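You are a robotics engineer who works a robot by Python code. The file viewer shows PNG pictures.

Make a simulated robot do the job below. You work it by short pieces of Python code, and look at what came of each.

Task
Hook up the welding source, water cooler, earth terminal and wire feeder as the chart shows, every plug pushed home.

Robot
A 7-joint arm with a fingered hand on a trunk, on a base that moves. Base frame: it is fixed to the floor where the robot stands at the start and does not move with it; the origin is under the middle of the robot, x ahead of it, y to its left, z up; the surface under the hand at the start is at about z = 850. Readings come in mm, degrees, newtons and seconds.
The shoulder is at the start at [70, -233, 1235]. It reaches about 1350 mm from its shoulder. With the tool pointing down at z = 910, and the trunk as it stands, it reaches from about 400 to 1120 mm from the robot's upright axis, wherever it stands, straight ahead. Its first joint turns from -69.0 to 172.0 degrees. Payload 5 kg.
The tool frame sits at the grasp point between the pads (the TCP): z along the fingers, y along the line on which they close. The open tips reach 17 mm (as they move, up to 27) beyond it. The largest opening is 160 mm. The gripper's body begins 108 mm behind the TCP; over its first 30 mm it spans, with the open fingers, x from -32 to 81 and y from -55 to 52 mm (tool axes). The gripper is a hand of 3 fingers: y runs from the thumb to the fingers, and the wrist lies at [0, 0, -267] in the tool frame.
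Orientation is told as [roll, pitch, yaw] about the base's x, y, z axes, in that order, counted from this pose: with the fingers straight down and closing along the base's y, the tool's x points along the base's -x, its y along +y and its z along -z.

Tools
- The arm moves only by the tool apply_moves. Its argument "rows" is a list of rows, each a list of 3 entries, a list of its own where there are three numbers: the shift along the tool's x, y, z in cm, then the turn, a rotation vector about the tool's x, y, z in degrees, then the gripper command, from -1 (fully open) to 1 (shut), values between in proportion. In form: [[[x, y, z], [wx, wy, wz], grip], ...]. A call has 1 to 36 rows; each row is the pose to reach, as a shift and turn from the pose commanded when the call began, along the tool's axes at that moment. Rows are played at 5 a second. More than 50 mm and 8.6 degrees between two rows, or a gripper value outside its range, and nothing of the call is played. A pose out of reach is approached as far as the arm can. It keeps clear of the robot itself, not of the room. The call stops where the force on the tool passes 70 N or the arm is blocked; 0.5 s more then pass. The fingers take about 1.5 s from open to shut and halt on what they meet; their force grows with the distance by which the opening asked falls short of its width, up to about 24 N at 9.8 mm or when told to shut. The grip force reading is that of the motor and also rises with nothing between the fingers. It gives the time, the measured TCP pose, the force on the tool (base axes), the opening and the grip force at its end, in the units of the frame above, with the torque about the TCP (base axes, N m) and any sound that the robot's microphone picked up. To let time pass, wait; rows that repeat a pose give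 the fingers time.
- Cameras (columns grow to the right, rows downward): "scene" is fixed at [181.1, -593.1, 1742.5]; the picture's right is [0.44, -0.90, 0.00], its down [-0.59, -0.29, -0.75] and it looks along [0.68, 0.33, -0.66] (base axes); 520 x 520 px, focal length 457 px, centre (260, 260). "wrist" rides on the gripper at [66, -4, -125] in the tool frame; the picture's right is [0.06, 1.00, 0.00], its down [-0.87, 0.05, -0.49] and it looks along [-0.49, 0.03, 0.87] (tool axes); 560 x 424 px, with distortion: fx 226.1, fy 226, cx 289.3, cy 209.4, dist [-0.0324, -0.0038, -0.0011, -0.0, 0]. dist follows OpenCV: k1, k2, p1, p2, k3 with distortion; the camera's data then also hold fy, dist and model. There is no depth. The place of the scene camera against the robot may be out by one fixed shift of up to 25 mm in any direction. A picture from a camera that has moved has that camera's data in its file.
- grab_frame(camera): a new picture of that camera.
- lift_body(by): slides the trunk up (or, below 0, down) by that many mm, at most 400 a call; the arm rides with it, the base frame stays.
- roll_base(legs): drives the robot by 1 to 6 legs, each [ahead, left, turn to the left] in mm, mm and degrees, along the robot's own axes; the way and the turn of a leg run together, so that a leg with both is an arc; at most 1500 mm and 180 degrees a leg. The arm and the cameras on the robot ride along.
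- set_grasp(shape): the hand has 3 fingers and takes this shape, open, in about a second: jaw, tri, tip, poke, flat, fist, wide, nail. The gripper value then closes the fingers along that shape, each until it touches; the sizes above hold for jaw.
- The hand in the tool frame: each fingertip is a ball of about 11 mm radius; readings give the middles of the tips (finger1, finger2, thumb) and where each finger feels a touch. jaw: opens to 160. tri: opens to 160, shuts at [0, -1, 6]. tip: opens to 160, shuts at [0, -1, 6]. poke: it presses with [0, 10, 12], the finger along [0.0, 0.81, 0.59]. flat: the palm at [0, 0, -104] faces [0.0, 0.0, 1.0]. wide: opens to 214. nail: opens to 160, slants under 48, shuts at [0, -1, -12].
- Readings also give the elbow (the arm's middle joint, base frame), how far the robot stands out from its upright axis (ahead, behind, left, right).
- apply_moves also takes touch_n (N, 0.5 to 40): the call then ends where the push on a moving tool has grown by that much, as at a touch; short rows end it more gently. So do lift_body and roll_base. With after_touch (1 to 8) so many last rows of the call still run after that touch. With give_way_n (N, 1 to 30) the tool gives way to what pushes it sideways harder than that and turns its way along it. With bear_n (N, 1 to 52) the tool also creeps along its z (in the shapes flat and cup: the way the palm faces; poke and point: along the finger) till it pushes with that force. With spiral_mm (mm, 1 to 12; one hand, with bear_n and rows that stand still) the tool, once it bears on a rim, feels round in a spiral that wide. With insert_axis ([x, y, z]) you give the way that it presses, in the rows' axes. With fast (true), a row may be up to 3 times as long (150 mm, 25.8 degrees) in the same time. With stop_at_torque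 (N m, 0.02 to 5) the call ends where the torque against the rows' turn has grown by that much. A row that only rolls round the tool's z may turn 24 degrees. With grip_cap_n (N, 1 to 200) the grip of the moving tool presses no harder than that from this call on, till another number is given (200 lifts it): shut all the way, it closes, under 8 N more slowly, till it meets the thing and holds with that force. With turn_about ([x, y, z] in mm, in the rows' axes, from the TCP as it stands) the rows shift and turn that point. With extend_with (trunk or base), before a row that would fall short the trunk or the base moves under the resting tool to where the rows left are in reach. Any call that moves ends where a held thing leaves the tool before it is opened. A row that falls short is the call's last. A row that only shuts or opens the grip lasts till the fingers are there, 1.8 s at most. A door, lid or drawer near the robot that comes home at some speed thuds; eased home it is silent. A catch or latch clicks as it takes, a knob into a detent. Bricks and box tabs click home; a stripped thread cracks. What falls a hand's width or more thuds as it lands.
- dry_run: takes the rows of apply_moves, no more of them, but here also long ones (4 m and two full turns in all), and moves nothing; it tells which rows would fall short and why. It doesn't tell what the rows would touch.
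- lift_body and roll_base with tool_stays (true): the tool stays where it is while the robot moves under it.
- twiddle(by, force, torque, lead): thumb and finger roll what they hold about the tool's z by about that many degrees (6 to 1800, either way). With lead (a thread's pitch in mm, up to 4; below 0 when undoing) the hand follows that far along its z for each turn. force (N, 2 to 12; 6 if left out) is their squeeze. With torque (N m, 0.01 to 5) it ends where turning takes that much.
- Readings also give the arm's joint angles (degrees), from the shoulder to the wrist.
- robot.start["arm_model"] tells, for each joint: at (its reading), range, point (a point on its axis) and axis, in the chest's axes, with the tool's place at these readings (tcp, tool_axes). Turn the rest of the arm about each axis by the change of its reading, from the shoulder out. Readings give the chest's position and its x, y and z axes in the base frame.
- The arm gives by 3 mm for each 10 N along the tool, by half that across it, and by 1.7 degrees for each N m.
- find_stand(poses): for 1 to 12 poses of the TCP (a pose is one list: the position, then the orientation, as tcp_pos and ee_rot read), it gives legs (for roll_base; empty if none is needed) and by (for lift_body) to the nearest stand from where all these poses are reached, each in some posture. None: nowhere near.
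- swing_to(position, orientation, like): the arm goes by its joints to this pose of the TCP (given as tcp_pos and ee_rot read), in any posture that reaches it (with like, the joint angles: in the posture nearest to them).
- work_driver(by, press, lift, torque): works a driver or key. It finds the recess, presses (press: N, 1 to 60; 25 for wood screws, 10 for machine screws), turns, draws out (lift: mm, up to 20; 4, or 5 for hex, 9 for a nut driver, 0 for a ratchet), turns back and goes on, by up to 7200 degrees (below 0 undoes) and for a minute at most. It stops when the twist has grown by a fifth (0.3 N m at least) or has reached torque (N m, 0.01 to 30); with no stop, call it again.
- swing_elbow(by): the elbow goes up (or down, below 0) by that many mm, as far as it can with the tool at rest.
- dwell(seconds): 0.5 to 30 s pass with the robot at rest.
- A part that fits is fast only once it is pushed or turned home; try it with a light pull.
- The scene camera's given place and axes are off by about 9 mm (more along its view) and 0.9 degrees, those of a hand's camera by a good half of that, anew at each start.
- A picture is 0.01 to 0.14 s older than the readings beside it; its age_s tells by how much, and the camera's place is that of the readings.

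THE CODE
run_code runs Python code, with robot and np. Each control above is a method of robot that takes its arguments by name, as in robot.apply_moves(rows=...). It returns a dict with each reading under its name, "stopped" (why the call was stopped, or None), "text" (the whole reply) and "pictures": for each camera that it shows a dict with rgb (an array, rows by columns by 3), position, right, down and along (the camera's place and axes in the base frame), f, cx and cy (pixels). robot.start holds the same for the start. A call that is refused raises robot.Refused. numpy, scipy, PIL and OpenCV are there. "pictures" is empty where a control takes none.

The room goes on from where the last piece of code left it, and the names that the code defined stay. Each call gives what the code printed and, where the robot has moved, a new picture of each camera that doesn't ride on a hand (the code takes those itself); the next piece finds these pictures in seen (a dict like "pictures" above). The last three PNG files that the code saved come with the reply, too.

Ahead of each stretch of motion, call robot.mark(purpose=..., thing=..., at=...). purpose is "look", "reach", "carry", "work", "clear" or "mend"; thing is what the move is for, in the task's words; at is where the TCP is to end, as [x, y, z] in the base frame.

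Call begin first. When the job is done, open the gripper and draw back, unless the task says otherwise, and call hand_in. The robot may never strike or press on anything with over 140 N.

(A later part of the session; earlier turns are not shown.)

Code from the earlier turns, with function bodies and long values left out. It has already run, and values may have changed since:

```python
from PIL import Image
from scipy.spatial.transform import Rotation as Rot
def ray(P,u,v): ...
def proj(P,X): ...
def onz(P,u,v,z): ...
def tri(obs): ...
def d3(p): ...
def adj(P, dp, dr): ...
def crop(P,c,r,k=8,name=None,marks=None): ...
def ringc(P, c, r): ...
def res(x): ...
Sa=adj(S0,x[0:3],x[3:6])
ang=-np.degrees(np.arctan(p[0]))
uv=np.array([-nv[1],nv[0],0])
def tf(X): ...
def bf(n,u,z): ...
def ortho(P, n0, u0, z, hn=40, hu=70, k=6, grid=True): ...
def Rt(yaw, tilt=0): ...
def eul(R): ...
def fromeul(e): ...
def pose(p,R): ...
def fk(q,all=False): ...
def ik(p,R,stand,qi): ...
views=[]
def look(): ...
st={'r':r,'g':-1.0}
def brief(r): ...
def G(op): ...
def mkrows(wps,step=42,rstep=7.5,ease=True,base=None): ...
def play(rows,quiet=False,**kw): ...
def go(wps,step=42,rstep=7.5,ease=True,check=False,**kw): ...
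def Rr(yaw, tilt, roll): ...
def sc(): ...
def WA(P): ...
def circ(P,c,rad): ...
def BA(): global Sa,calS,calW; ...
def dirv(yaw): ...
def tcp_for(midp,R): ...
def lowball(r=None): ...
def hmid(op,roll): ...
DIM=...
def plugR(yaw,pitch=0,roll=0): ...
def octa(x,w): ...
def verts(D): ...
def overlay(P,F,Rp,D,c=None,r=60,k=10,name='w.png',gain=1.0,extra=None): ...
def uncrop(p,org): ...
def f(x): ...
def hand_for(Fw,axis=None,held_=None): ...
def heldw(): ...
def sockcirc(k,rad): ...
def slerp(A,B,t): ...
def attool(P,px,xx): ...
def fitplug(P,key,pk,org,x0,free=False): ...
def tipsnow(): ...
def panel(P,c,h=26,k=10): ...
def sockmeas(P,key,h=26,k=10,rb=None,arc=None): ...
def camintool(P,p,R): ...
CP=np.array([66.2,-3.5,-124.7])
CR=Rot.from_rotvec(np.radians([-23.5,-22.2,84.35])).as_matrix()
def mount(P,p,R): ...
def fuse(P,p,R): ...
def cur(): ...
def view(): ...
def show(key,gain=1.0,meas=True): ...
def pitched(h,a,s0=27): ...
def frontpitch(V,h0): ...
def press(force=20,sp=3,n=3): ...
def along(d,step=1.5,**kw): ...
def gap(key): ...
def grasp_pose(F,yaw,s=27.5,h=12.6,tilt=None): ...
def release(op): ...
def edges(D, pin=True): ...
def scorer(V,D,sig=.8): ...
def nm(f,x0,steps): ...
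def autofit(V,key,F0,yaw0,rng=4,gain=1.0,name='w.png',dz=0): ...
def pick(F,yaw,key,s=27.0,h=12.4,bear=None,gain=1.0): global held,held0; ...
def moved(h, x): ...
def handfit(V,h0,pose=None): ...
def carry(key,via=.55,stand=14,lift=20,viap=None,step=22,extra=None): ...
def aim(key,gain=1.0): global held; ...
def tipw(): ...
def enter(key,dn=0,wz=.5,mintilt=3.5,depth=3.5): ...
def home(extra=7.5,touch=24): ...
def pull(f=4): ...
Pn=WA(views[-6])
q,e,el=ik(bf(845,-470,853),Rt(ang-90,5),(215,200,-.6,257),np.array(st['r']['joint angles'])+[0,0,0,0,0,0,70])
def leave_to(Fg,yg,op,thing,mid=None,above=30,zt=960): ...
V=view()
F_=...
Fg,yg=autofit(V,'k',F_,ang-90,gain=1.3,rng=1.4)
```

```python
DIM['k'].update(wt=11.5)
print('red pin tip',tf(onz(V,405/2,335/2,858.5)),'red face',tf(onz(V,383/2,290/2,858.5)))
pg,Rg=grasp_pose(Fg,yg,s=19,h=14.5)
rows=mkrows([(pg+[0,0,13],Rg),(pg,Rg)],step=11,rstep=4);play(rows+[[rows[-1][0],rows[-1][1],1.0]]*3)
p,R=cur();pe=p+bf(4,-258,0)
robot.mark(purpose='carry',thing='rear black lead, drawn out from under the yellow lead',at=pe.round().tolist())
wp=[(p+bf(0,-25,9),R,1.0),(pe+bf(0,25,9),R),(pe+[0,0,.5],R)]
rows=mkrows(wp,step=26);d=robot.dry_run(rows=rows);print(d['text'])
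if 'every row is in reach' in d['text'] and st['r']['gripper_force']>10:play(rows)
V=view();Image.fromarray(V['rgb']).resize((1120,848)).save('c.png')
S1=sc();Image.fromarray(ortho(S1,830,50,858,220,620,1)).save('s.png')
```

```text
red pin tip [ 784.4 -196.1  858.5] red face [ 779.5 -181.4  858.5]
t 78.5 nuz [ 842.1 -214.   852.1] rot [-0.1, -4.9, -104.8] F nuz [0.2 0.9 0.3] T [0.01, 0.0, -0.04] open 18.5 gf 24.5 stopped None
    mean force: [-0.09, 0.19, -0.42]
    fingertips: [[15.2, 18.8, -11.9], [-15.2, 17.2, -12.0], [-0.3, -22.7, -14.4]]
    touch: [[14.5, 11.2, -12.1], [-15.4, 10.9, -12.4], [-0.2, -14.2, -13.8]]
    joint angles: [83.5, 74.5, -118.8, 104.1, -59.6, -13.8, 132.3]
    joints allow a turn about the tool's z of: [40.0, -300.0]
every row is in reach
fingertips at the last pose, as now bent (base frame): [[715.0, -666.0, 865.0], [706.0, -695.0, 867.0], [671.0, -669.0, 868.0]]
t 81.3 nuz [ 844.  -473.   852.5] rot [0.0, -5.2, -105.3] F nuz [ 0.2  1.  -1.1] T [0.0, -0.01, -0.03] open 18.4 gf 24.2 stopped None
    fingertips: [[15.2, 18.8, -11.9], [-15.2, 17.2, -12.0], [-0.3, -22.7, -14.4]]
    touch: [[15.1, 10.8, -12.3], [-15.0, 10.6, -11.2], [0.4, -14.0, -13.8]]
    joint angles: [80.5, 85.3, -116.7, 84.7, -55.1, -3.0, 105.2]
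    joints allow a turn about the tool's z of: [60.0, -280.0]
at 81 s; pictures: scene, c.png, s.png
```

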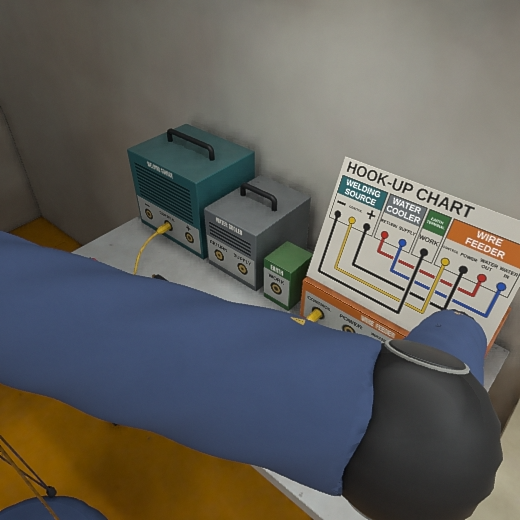

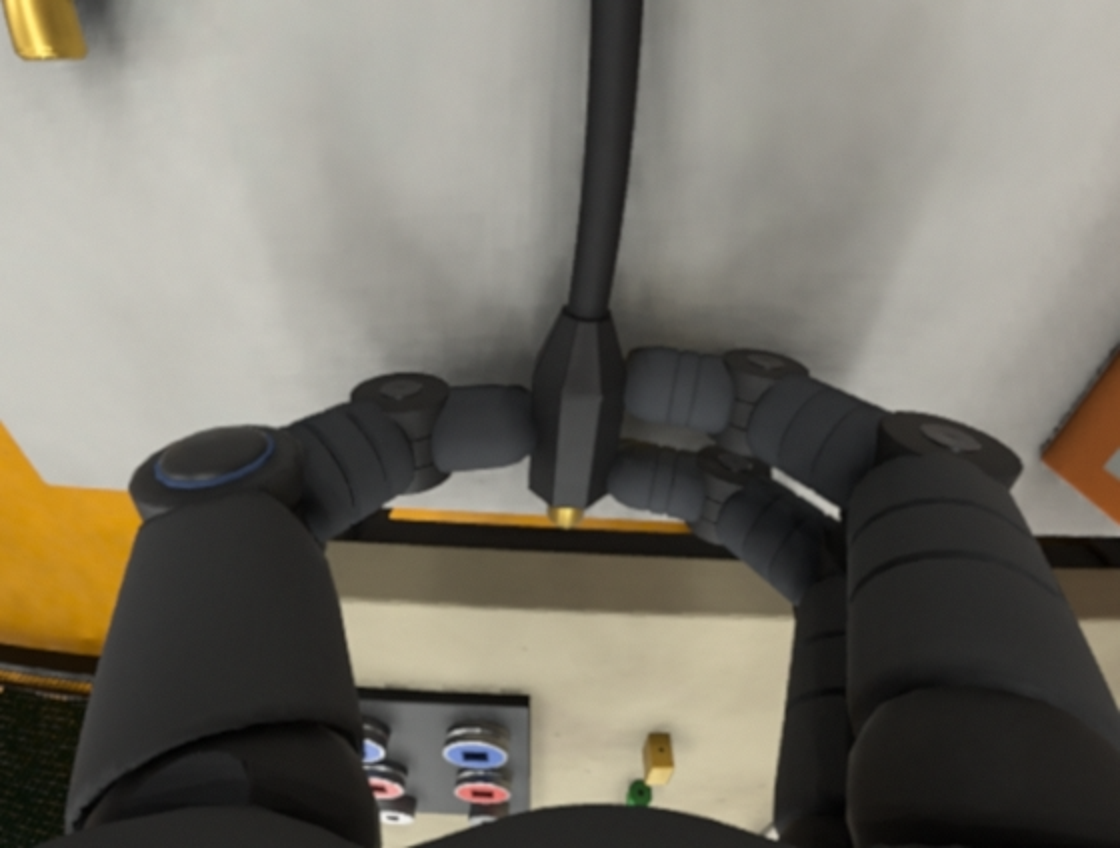

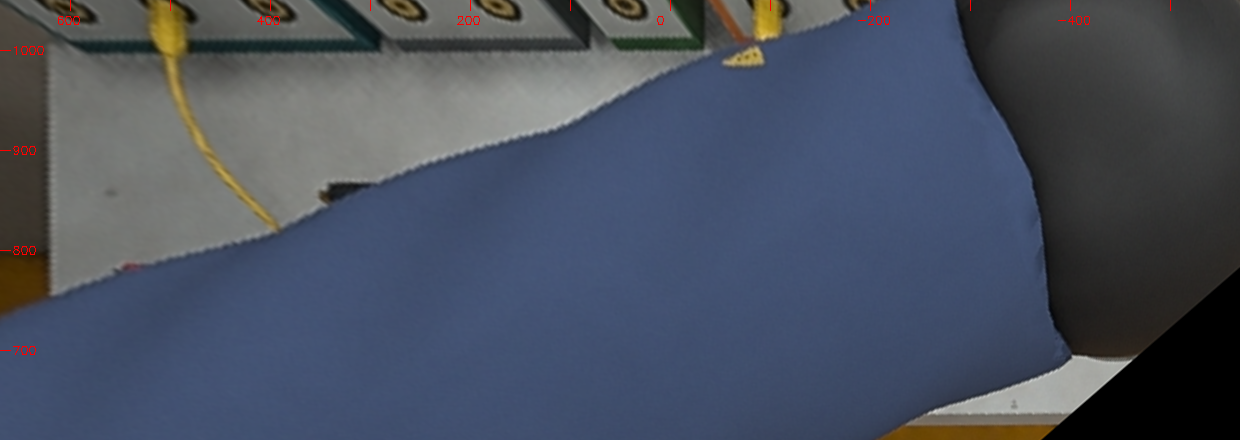

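```python
p,R=cur();robot.mark(purpose='clear',thing='rear black lead, right plug',at=(p+[0,0,40]).round().tolist())
play([[[0,0,0],[0,0,0],G(38)]]*2,quiet=True)
p,R=cur();Fg=bf(850,328,862);yg=ang+90;pg,Rg=grasp_pose(Fg,yg)
robot.mark(purpose='reach',thing='rear black lead, left plug',at=pg.round().tolist())
wp=[(p+bf(0,8,40),Rt(ang-87,5),G(38)),(bf(848,-330,950),Rt(ang-55,5)),(bf(848,-90,965),Rt(ang,5)),(bf(850,220,945),Rt(ang+72,5)),(pg+[0,0,30],Rg)]
rows=mkrows(wp,step=42,rstep=7.8);d=robot.dry_run(rows=rows);print(len(rows),d['text'])
if 'every row is in reach' in d['text']:play(rows)
V=view();Fg,yg=autofit(V,'k',Fg,yg,gain=1.6,rng=6.7)
Image.fromarray(V['rgb']).resize((1120,848)).save('c.png')
S1=sc();Image.fromarray(ortho(S1,830,50,858,220,620,1)).save('s.png')
```

```text
26 would fall short: row 26 (row 26: joint 5, 7 at its end (1 is at the shoulder); short by 6.0 mm and 180.0 degrees; another posture of the arm reaches the last pose; with extend_with the robot looks for a place from which the rows are in reach)
fingertips at the last pose, as now bent (base frame): [[865.0, 62.0, 894.0], [873.0, 91.0, 897.0], [927.0, 61.0, 897.0]]
plug face [844.7 334.6 862.9] yaw 90.0 shift [ 6.6  5.3  0.  14.9] score 0.1
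at 83 s; pictures: scene, w.png, c.png, s.png
```

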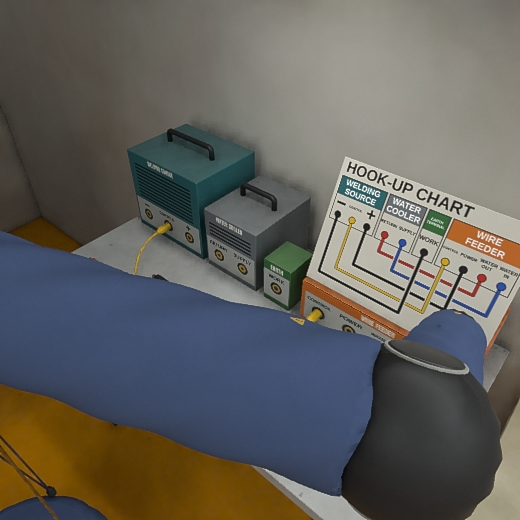

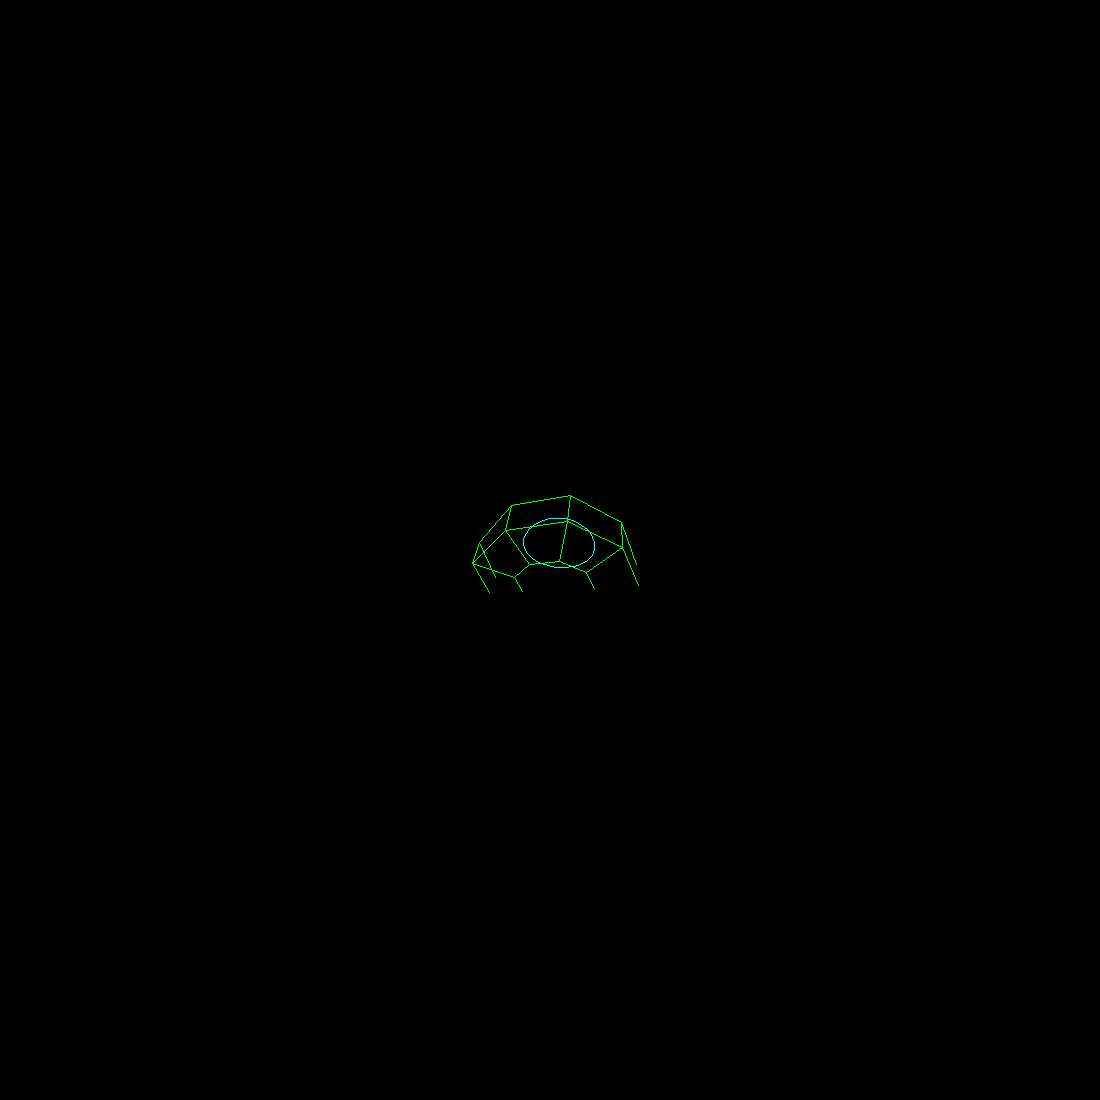

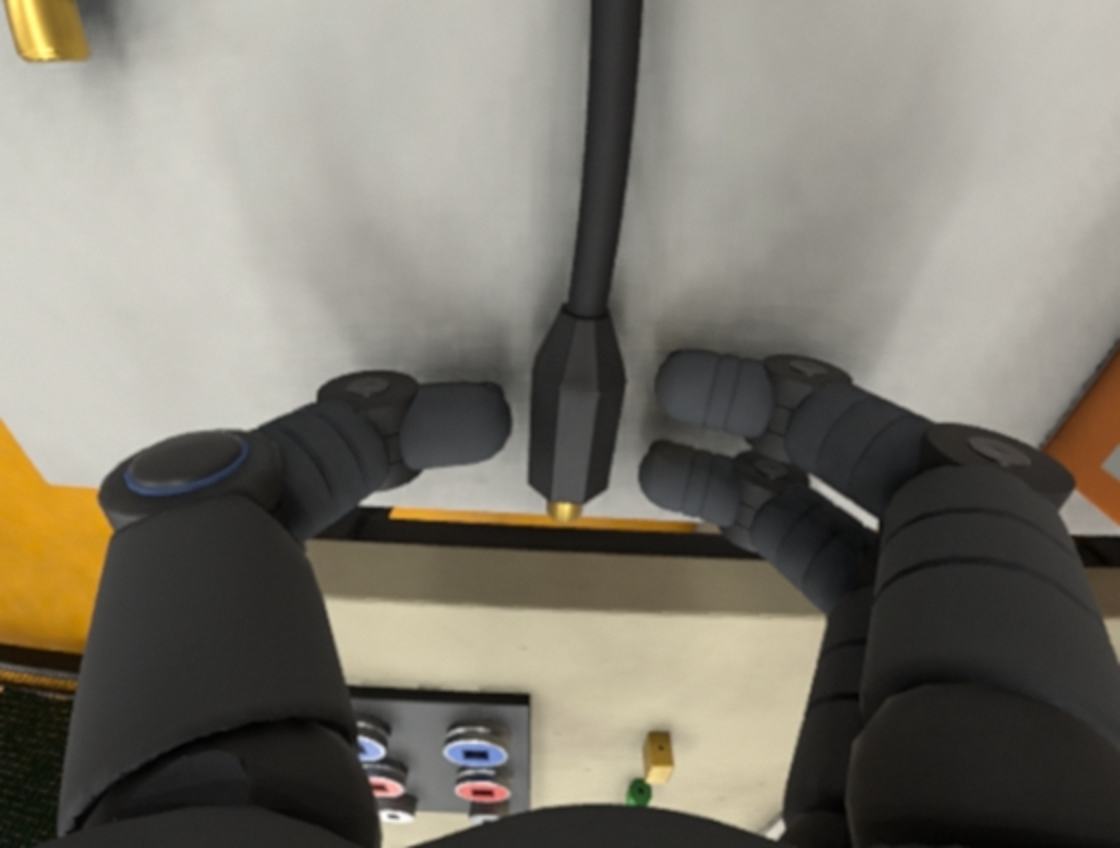

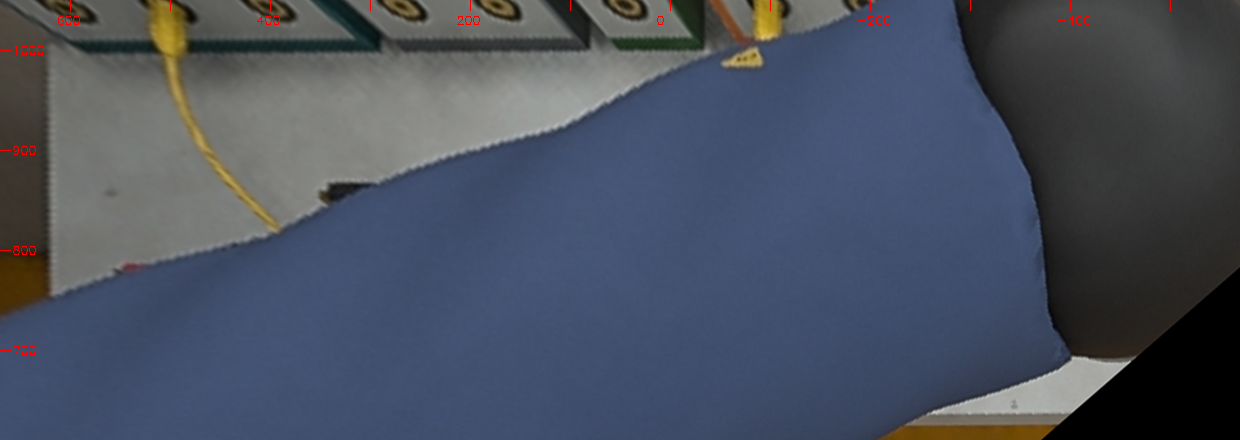

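```python
_mk=mkrows
def mkrows(*a,**k):
    rows=_mk(*a,**k)
    for i in range(1,len(rows)):
        u,v=np.array(rows[i-1][1]),np.array(rows[i][1])
        if np.linalg.norm(v-u)>180:m=np.linalg.norm(v);rows[i][1]=(v*(m-360)/m).round(2).tolist()
    return rows
Fg=bf(850,328,862);yg=ang+90
rows=mkrows(wp,step=42,rstep=7.8);d=robot.dry_run(rows=rows);print(len(rows),d['text'])
if 'every row is in reach' in d['text']:
    play(rows)
    V=view();Fg,yg=autofit(V,'k',Fg,yg,gain=1.6,rng=6.7)
    Image.fromarray(V['rgb']).resize((1120,848)).save('c.png')
    S1=sc();Image.fromarray(ortho(S1,830,50,858,220,620,1)).save('s.png')
```

```text
26 every row is in reach
fingertips at the last pose, as now bent (base frame): [[865.0, 63.0, 894.0], [873.0, 92.0, 897.0], [927.0, 62.0, 896.0]]
t 88.6 nuz [849.2 303.  883.4] rot [0.2, -5.2, 75.1] F nuz [-0.1  0.2  0.1] T [0.0, 0.0, -0.01] open 36.5 gf 0.1 stopped None
    fingertips: [[15.5, 29.8, -11.9], [-14.5, 28.8, -12.3], [-0.9, -30.8, -12.9]]
    joint angles: [84.9, 33.2, -115.5, 104.8, -58.2, -10.6, -6.7]
    joints allow a turn about the tool's z of: [180.0, -170.0]
plug face [850.7 328.6 862.4] yaw 90.0 shift [ 0.6 -0.7 -0.  -4.3] score 0.97
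at 89 s; pictures: scene, w.png, c.png, s.png
```

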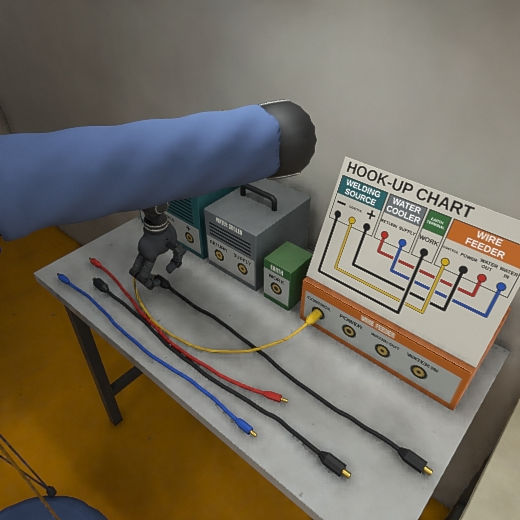

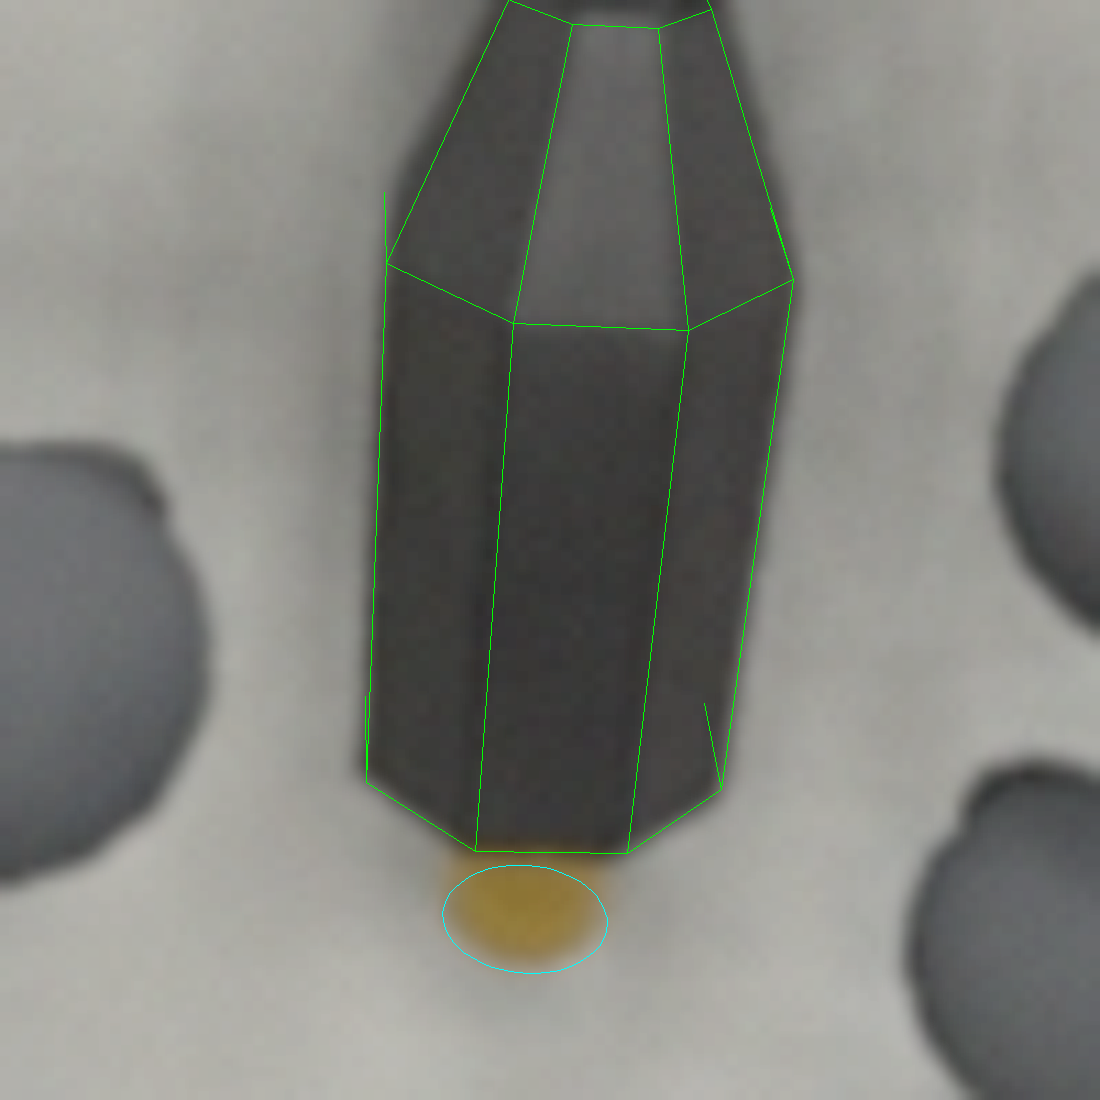

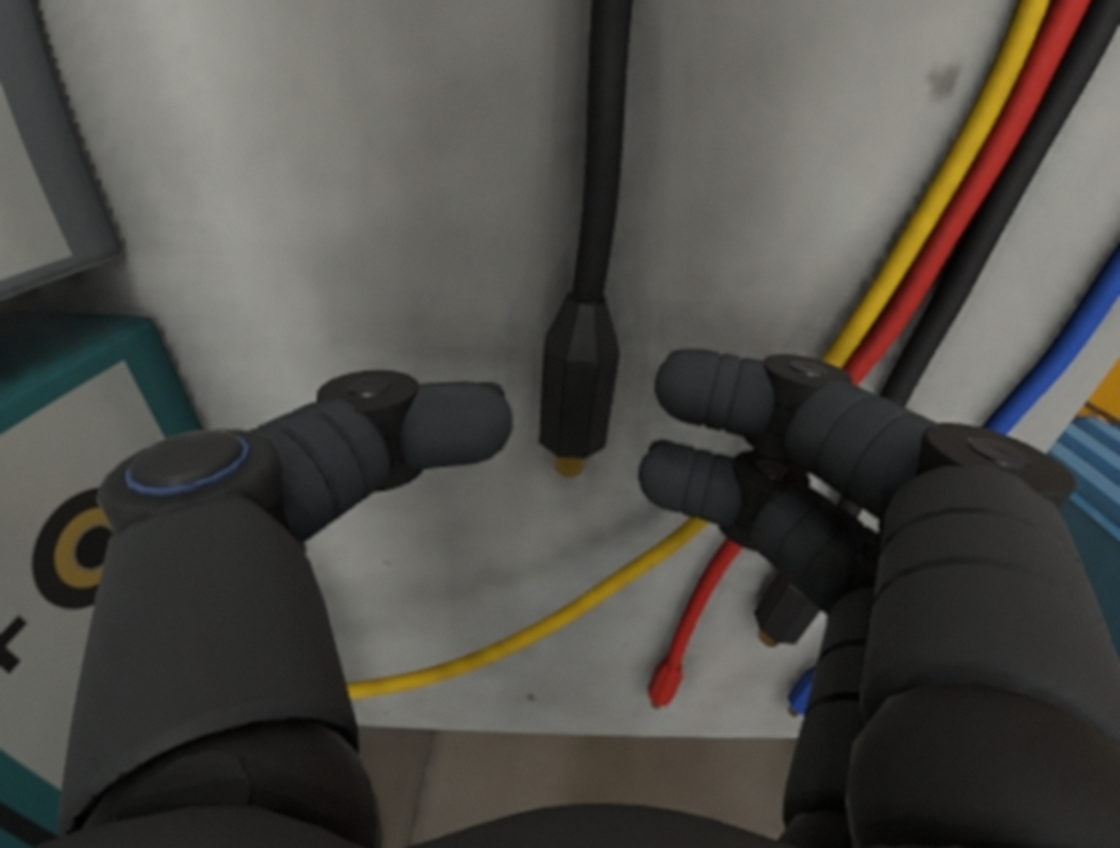

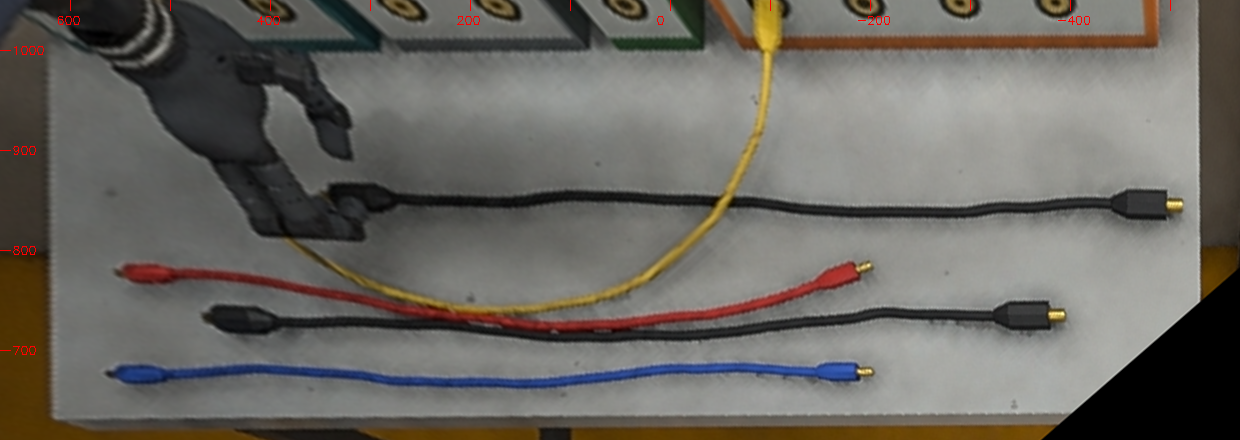

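```python
st['thing']='black power lead, plug for the welding source + socket'
pick(Fg,yg,'k',s=27.5,h=13.0,gain=1.8)
Image.open('w.png').save('c.png')
if st['r']['gripper_force']>14:
    carry('plus');aim('plus',gain=2)
```

```text
t 91.6 nuz [850.2 301.7 850.8] rot [0.0, -5.1, 75.1] F nuz [-0.4 -0.2  0.1] T [-0.01, -0.01, 0.01] open 18.9 gf 24.4 stopped None
    mean force: [0.03, 0.2, 0.15]
    fingertips: [[15.5, 17.5, -11.9], [-14.7, 19.1, -12.6], [0.2, -22.1, -13.6]]
    touch: [[13.4, 10.4, -12.0], [-14.7, 11.1, -12.5], [1.4, -13.1, -13.9]]
    joint angles: [83.2, 32.2, -116.9, 102.6, -56.2, -11.6, -7.9]
    joints allow a turn about the tool's z of: [190.0, -170.0]
[[832.8 285.1 861.3]
 [831.1 315.1 864.7]
 [872.3 300.3 864.3]]
plug face [853.2 327.7 862.3] yaw 88.0 shift [-0.9 -1.7 -2.  -3.1] score 0.86
in hand [-26.8  -2.8  -9.3] [-57.   -2.2   5. ]
t 95.2 nuz [942.7 347.2 899.6] rot [-0.3, -5.4, -12.5] F nuz [ 1.4 -1.  -0.9] T [-0.01, -0.08, 0.25] open 18.1 gf 24.3 stopped None
    fingertips: [[15.5, 17.5, -11.9], [-14.7, 19.1, -12.6], [0.2, -22.1, -13.6]]
    touch: [[12.0, 10.8, -11.7], [-15.8, 10.8, -12.0], [-0.3, -13.9, -14.1]]
    joint angles: [80.7, 26.8, -104.8, 91.4, -70.2, -14.3, 76.0]
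    joints allow a turn about the tool's z of: [100.0, -260.0]
pitch,slide,side,yaw,roll,lift [ 2.  -0.6 -0.1  1.7  3.5  0.4] 0.88
plus du,dz 1.33 -1.64 r 12.91 43
tip to socket (map) [16.2  0.8 -3.6] (picture) [16.2  2.1 -5.2] axis [57.2  1.8  2.4]
at 95 s; pictures: scene, c.png, w.png
```

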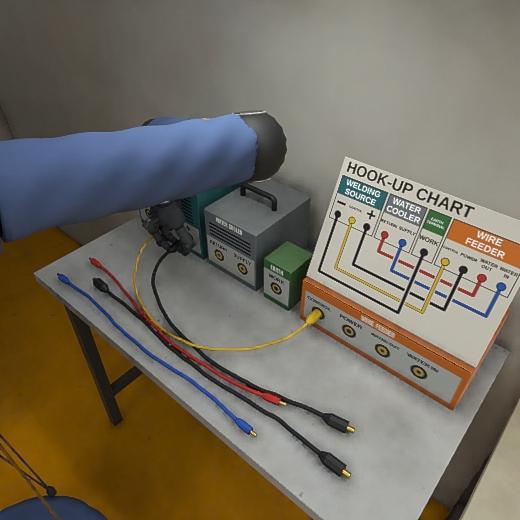

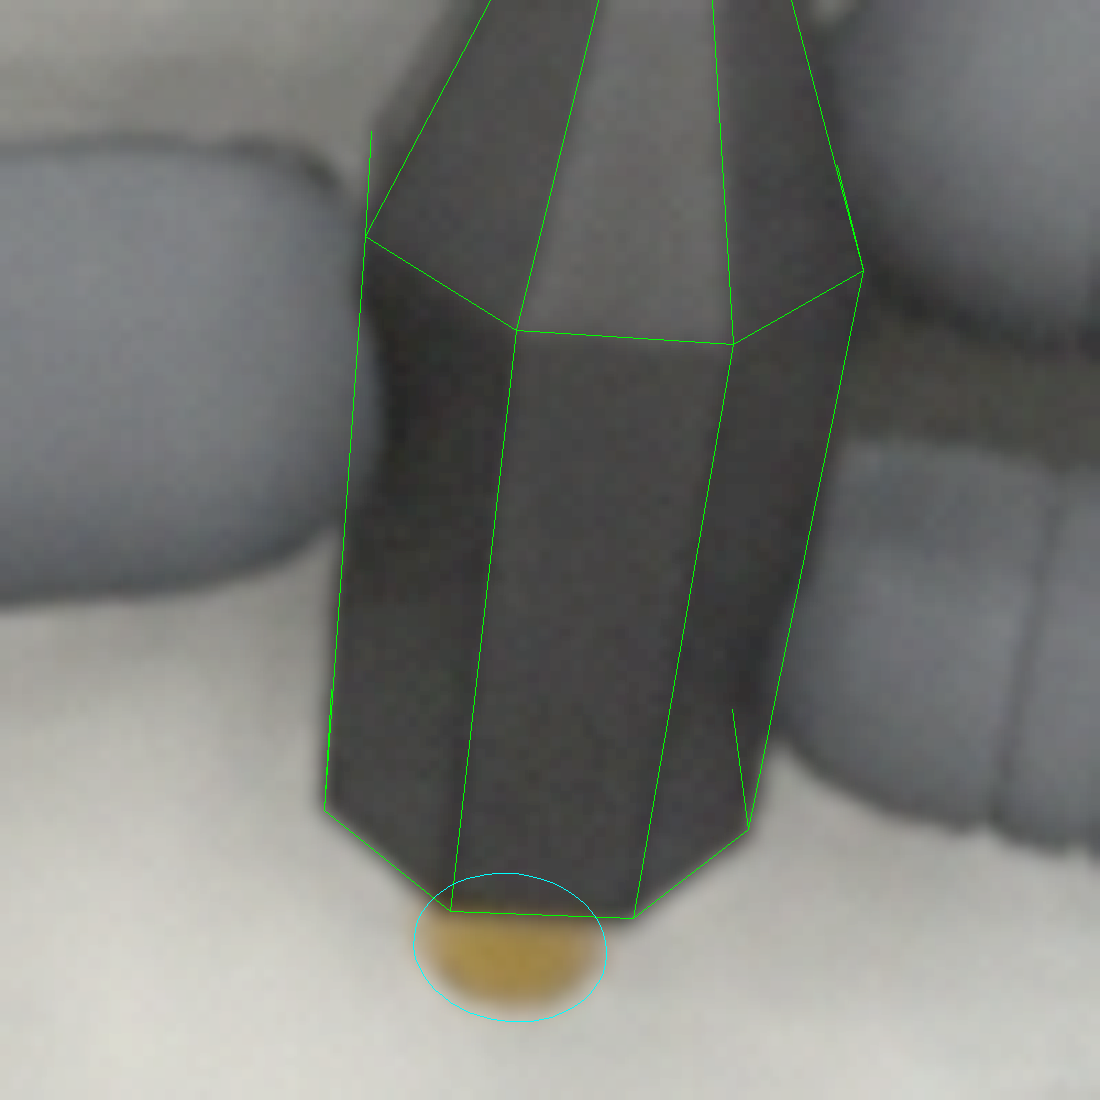

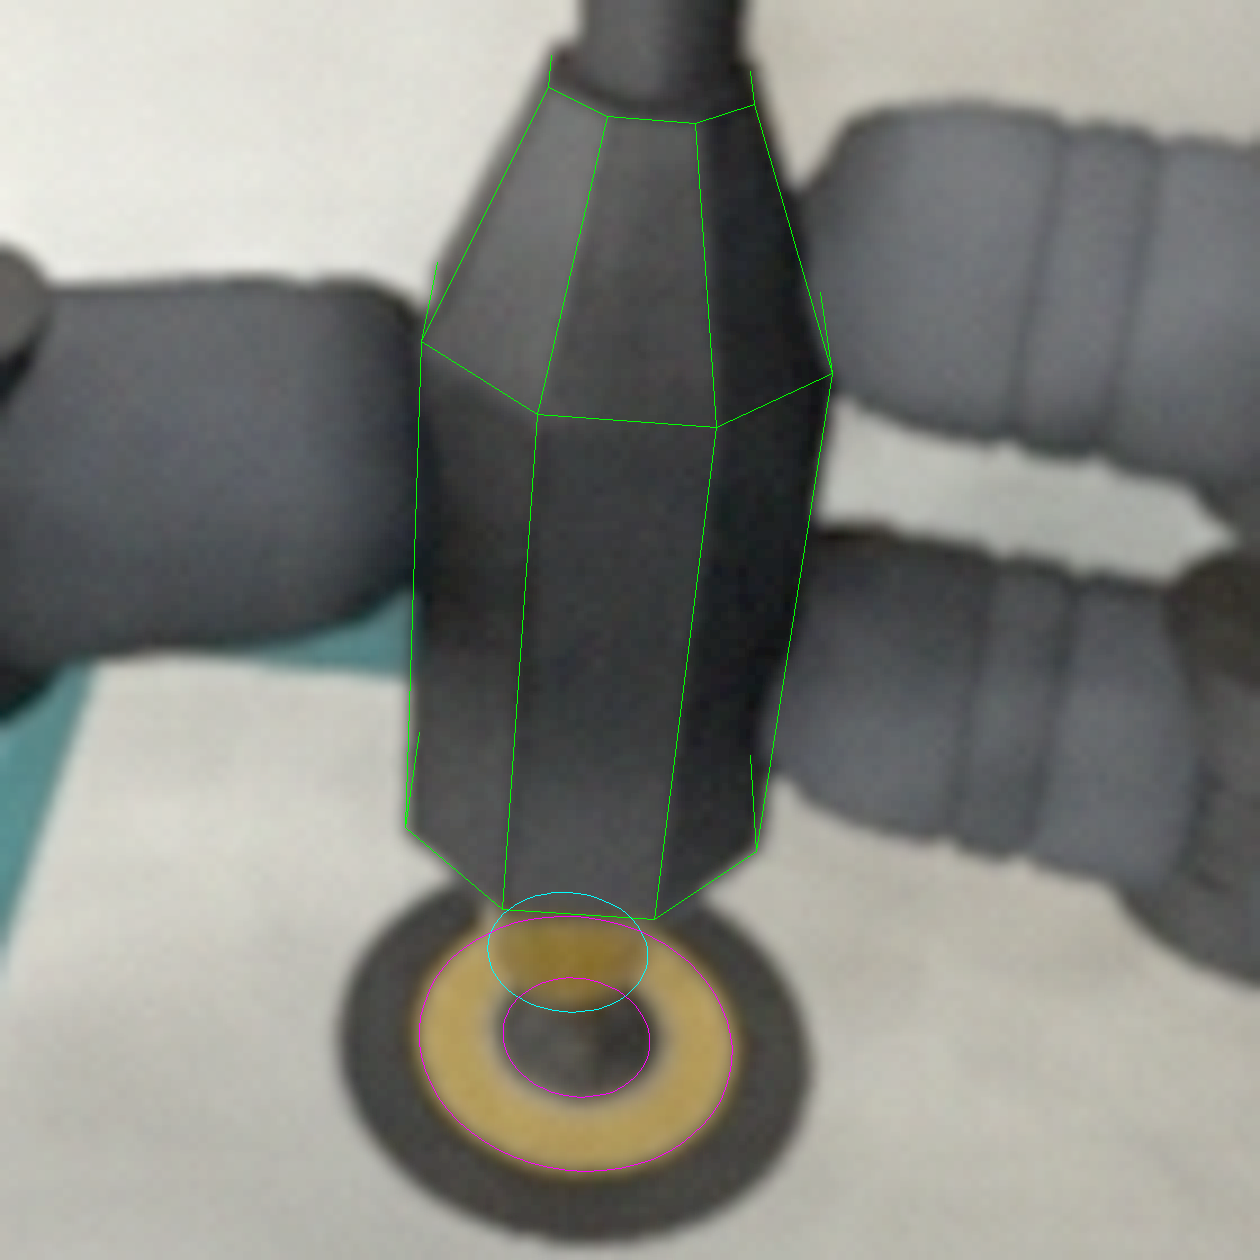

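```python
if enter('plus',dn=-1.8,wz=0):print('snapped',home())
```

```text
t 96.8 nuz [962.1 352.  898.6] rot [0.3, -3.4, -14.4] F nuz [-3.3 -2.6 -0.1] T [-0.02, -0.15, 0.12] open 18.1 gf 24.0 stopped None
    fingertips: [[15.5, 17.5, -11.9], [-14.7, 19.1, -12.6], [0.2, -22.1, -13.6]]
    touch: [[12.1, 11.3, -11.4], [-15.2, 11.0, -11.1], [-0.3, -14.7, -14.2]]
    joint angles: [80.3, 26.0, -103.9, 87.4, -70.3, -11.5, 74.9]
    joints allow a turn about the tool's z of: [100.0, -260.0]
tip depth [4.4 1.1 0.6]
t 98.7 nuz [974.5 350.4 896.1] rot [0.2, -3.6, -14.4] F nuz [-27.1  -3.8   3.4] T [-0.06, -0.4, 0.12] open 18.7 gf 23.9 stopped None
    fingertips: [[15.5, 17.5, -11.9], [-14.7, 18.7, -12.9], [0.2, -22.1, -13.6]]
    touch: [[11.8, 10.2, -12.6], [-15.7, 11.3, -12.5], [-0.4, -14.0, -14.0]]
    joint angles: [80.2, 25.5, -103.8, 85.1, -70.1, -10.9, 73.1]
    joints allow a turn about the tool's z of: [100.0, -260.0]
    heard: snap
face gap -0.7753820463754515
snapped True
at 99 s; pictures: scene, w.png
```

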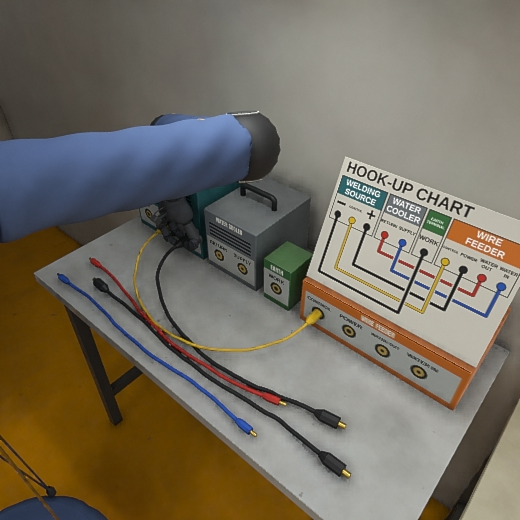

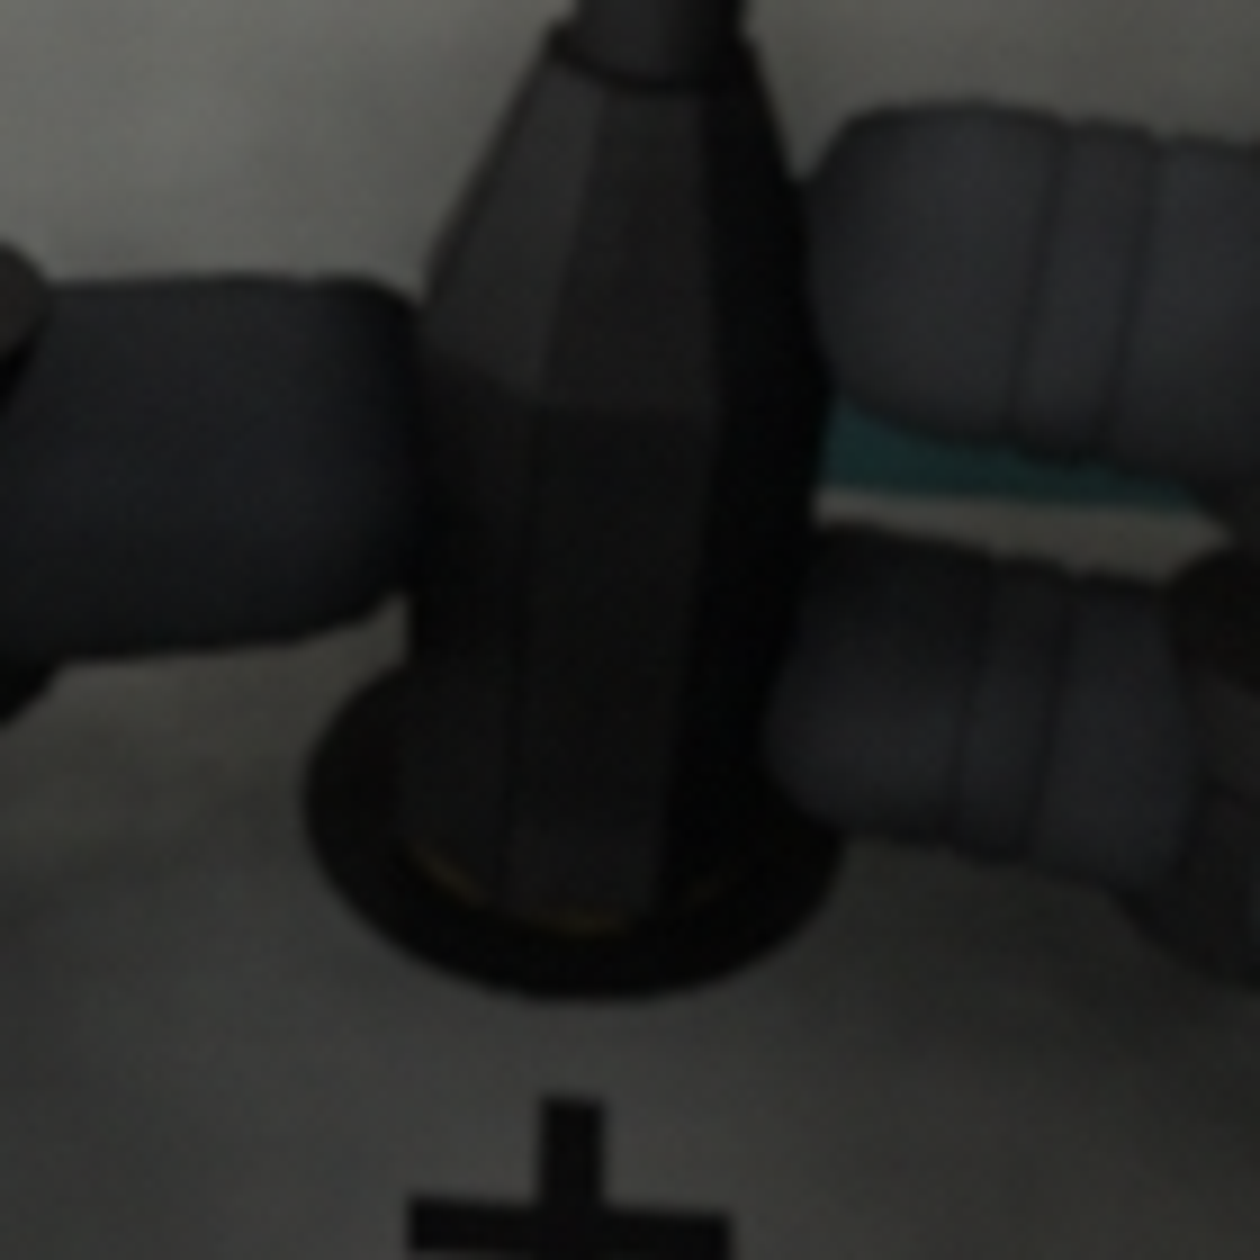

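```python
pull(4)
S1=sc();Image.fromarray(ortho(S1,830,50,858,220,620,1)).save('s.png')
Image.fromarray(ortho(S1,765,-270,861,70,140,5)).save('w.png')
```

```text
t 99.8 nuz [971.4 351.8 897.5] rot [0.3, -3.7, -14.5] F nuz [ 5.3 -0.9 -0.4] T [-0.01, -0.01, 0.15] open 18.4 gf 24.4 stopped None
    fingertips: [[15.5, 17.5, -11.9], [-15.7, 18.8, -11.6], [0.2, -22.1, -13.6]]
    touch: [[11.8, 10.4, -11.5], [-15.2, 10.6, -12.5], [-0.2, -13.8, -14.1]]
    joint angles: [80.2, 25.9, -103.5, 86.0, -70.3, -11.3, 73.8]
    joints allow a turn about the tool's z of: [100.0, -260.0]
at 100 s; pictures: scene, c.png, s.png, w.png
```

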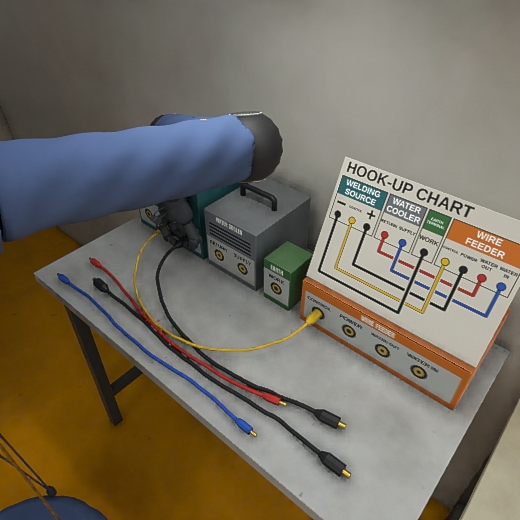

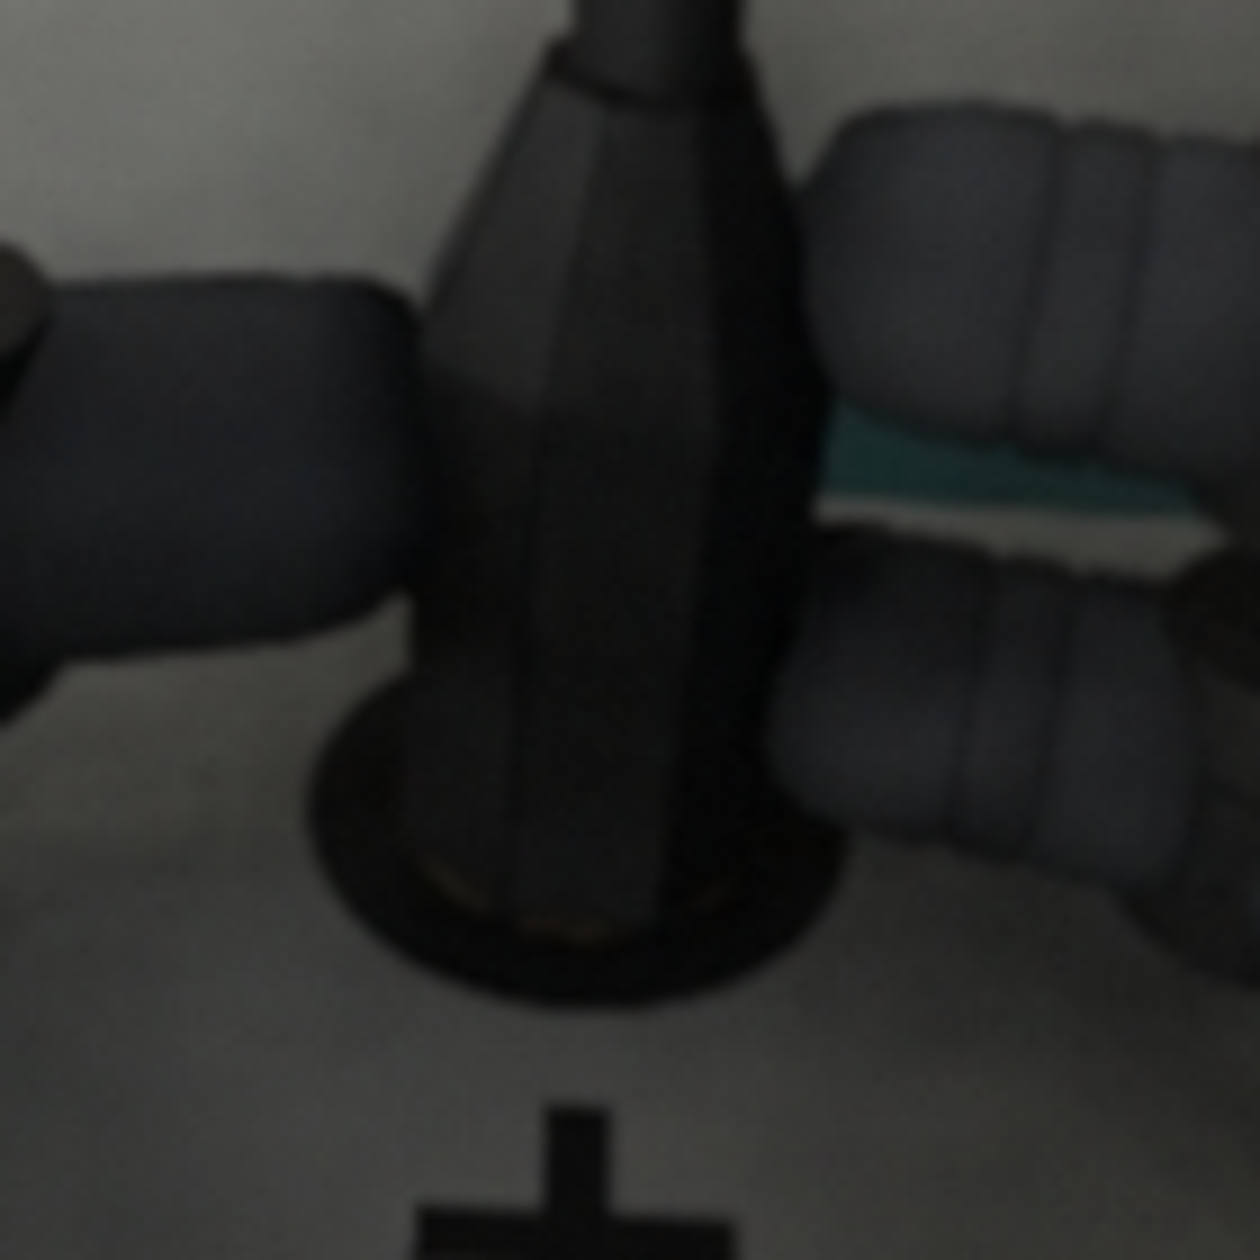

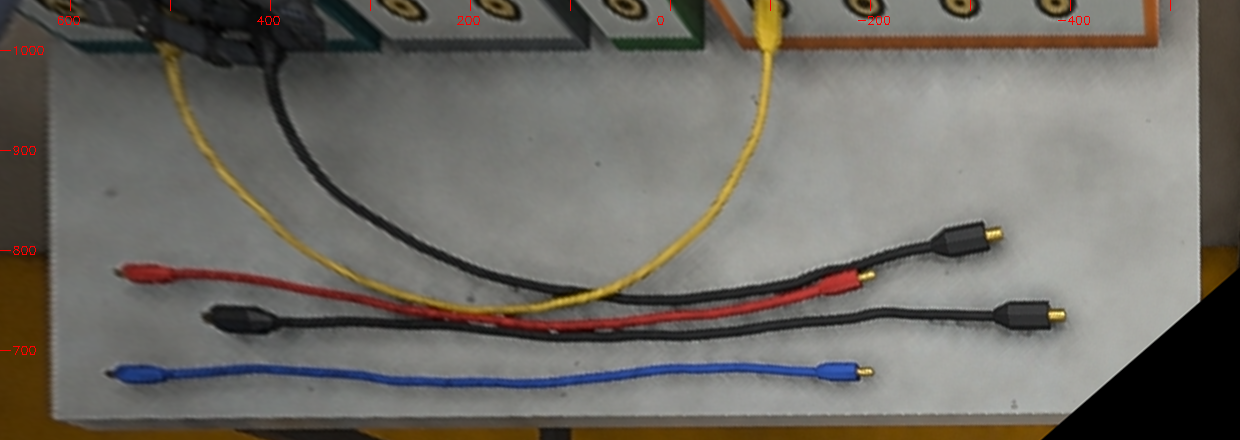

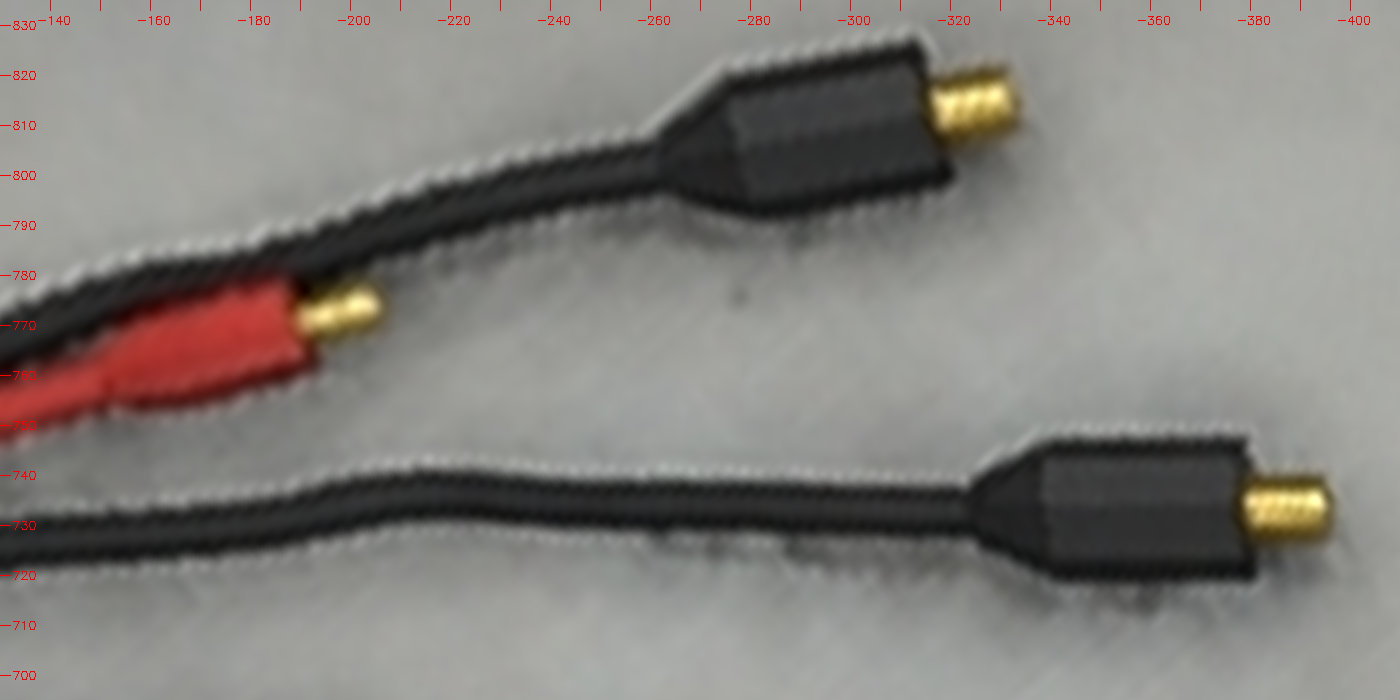

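```python
Fg=bf(811.5,-313,862);yg=ang-79.5
leave_to(Fg,yg,38,'black power lead, right plug')
V=view();Fg,yg=autofit(V,'k',Fg,yg,gain=1.3)
Image.fromarray(V['rgb']).resize((1120,848)).save('c.png')
```

```text
t 105.4 nuz [ 808.4 -289.3  881. ] rot [-0.4, -5.3, -94.2] F nuz [ 0.4 -0.4 -0.1] T [-0.01, -0.01, -0.02] open 37.7 gf 0.1 stopped None
    fingertips: [[15.0, 29.0, -12.3], [-15.1, 29.4, -11.6], [-0.1, -31.3, -13.1]]
    joint angles: [77.7, 83.6, -110.1, 105.7, -61.3, -14.7, 113.8]
    joints allow a turn about the tool's z of: [60.0, -280.0]
plug face [ 809.8 -312.7  862.6] yaw -79.3 shift [-0.6 -1.7  0.2  6.9] score 1.26
at 105 s; pictures: scene, w.png, c.png
```

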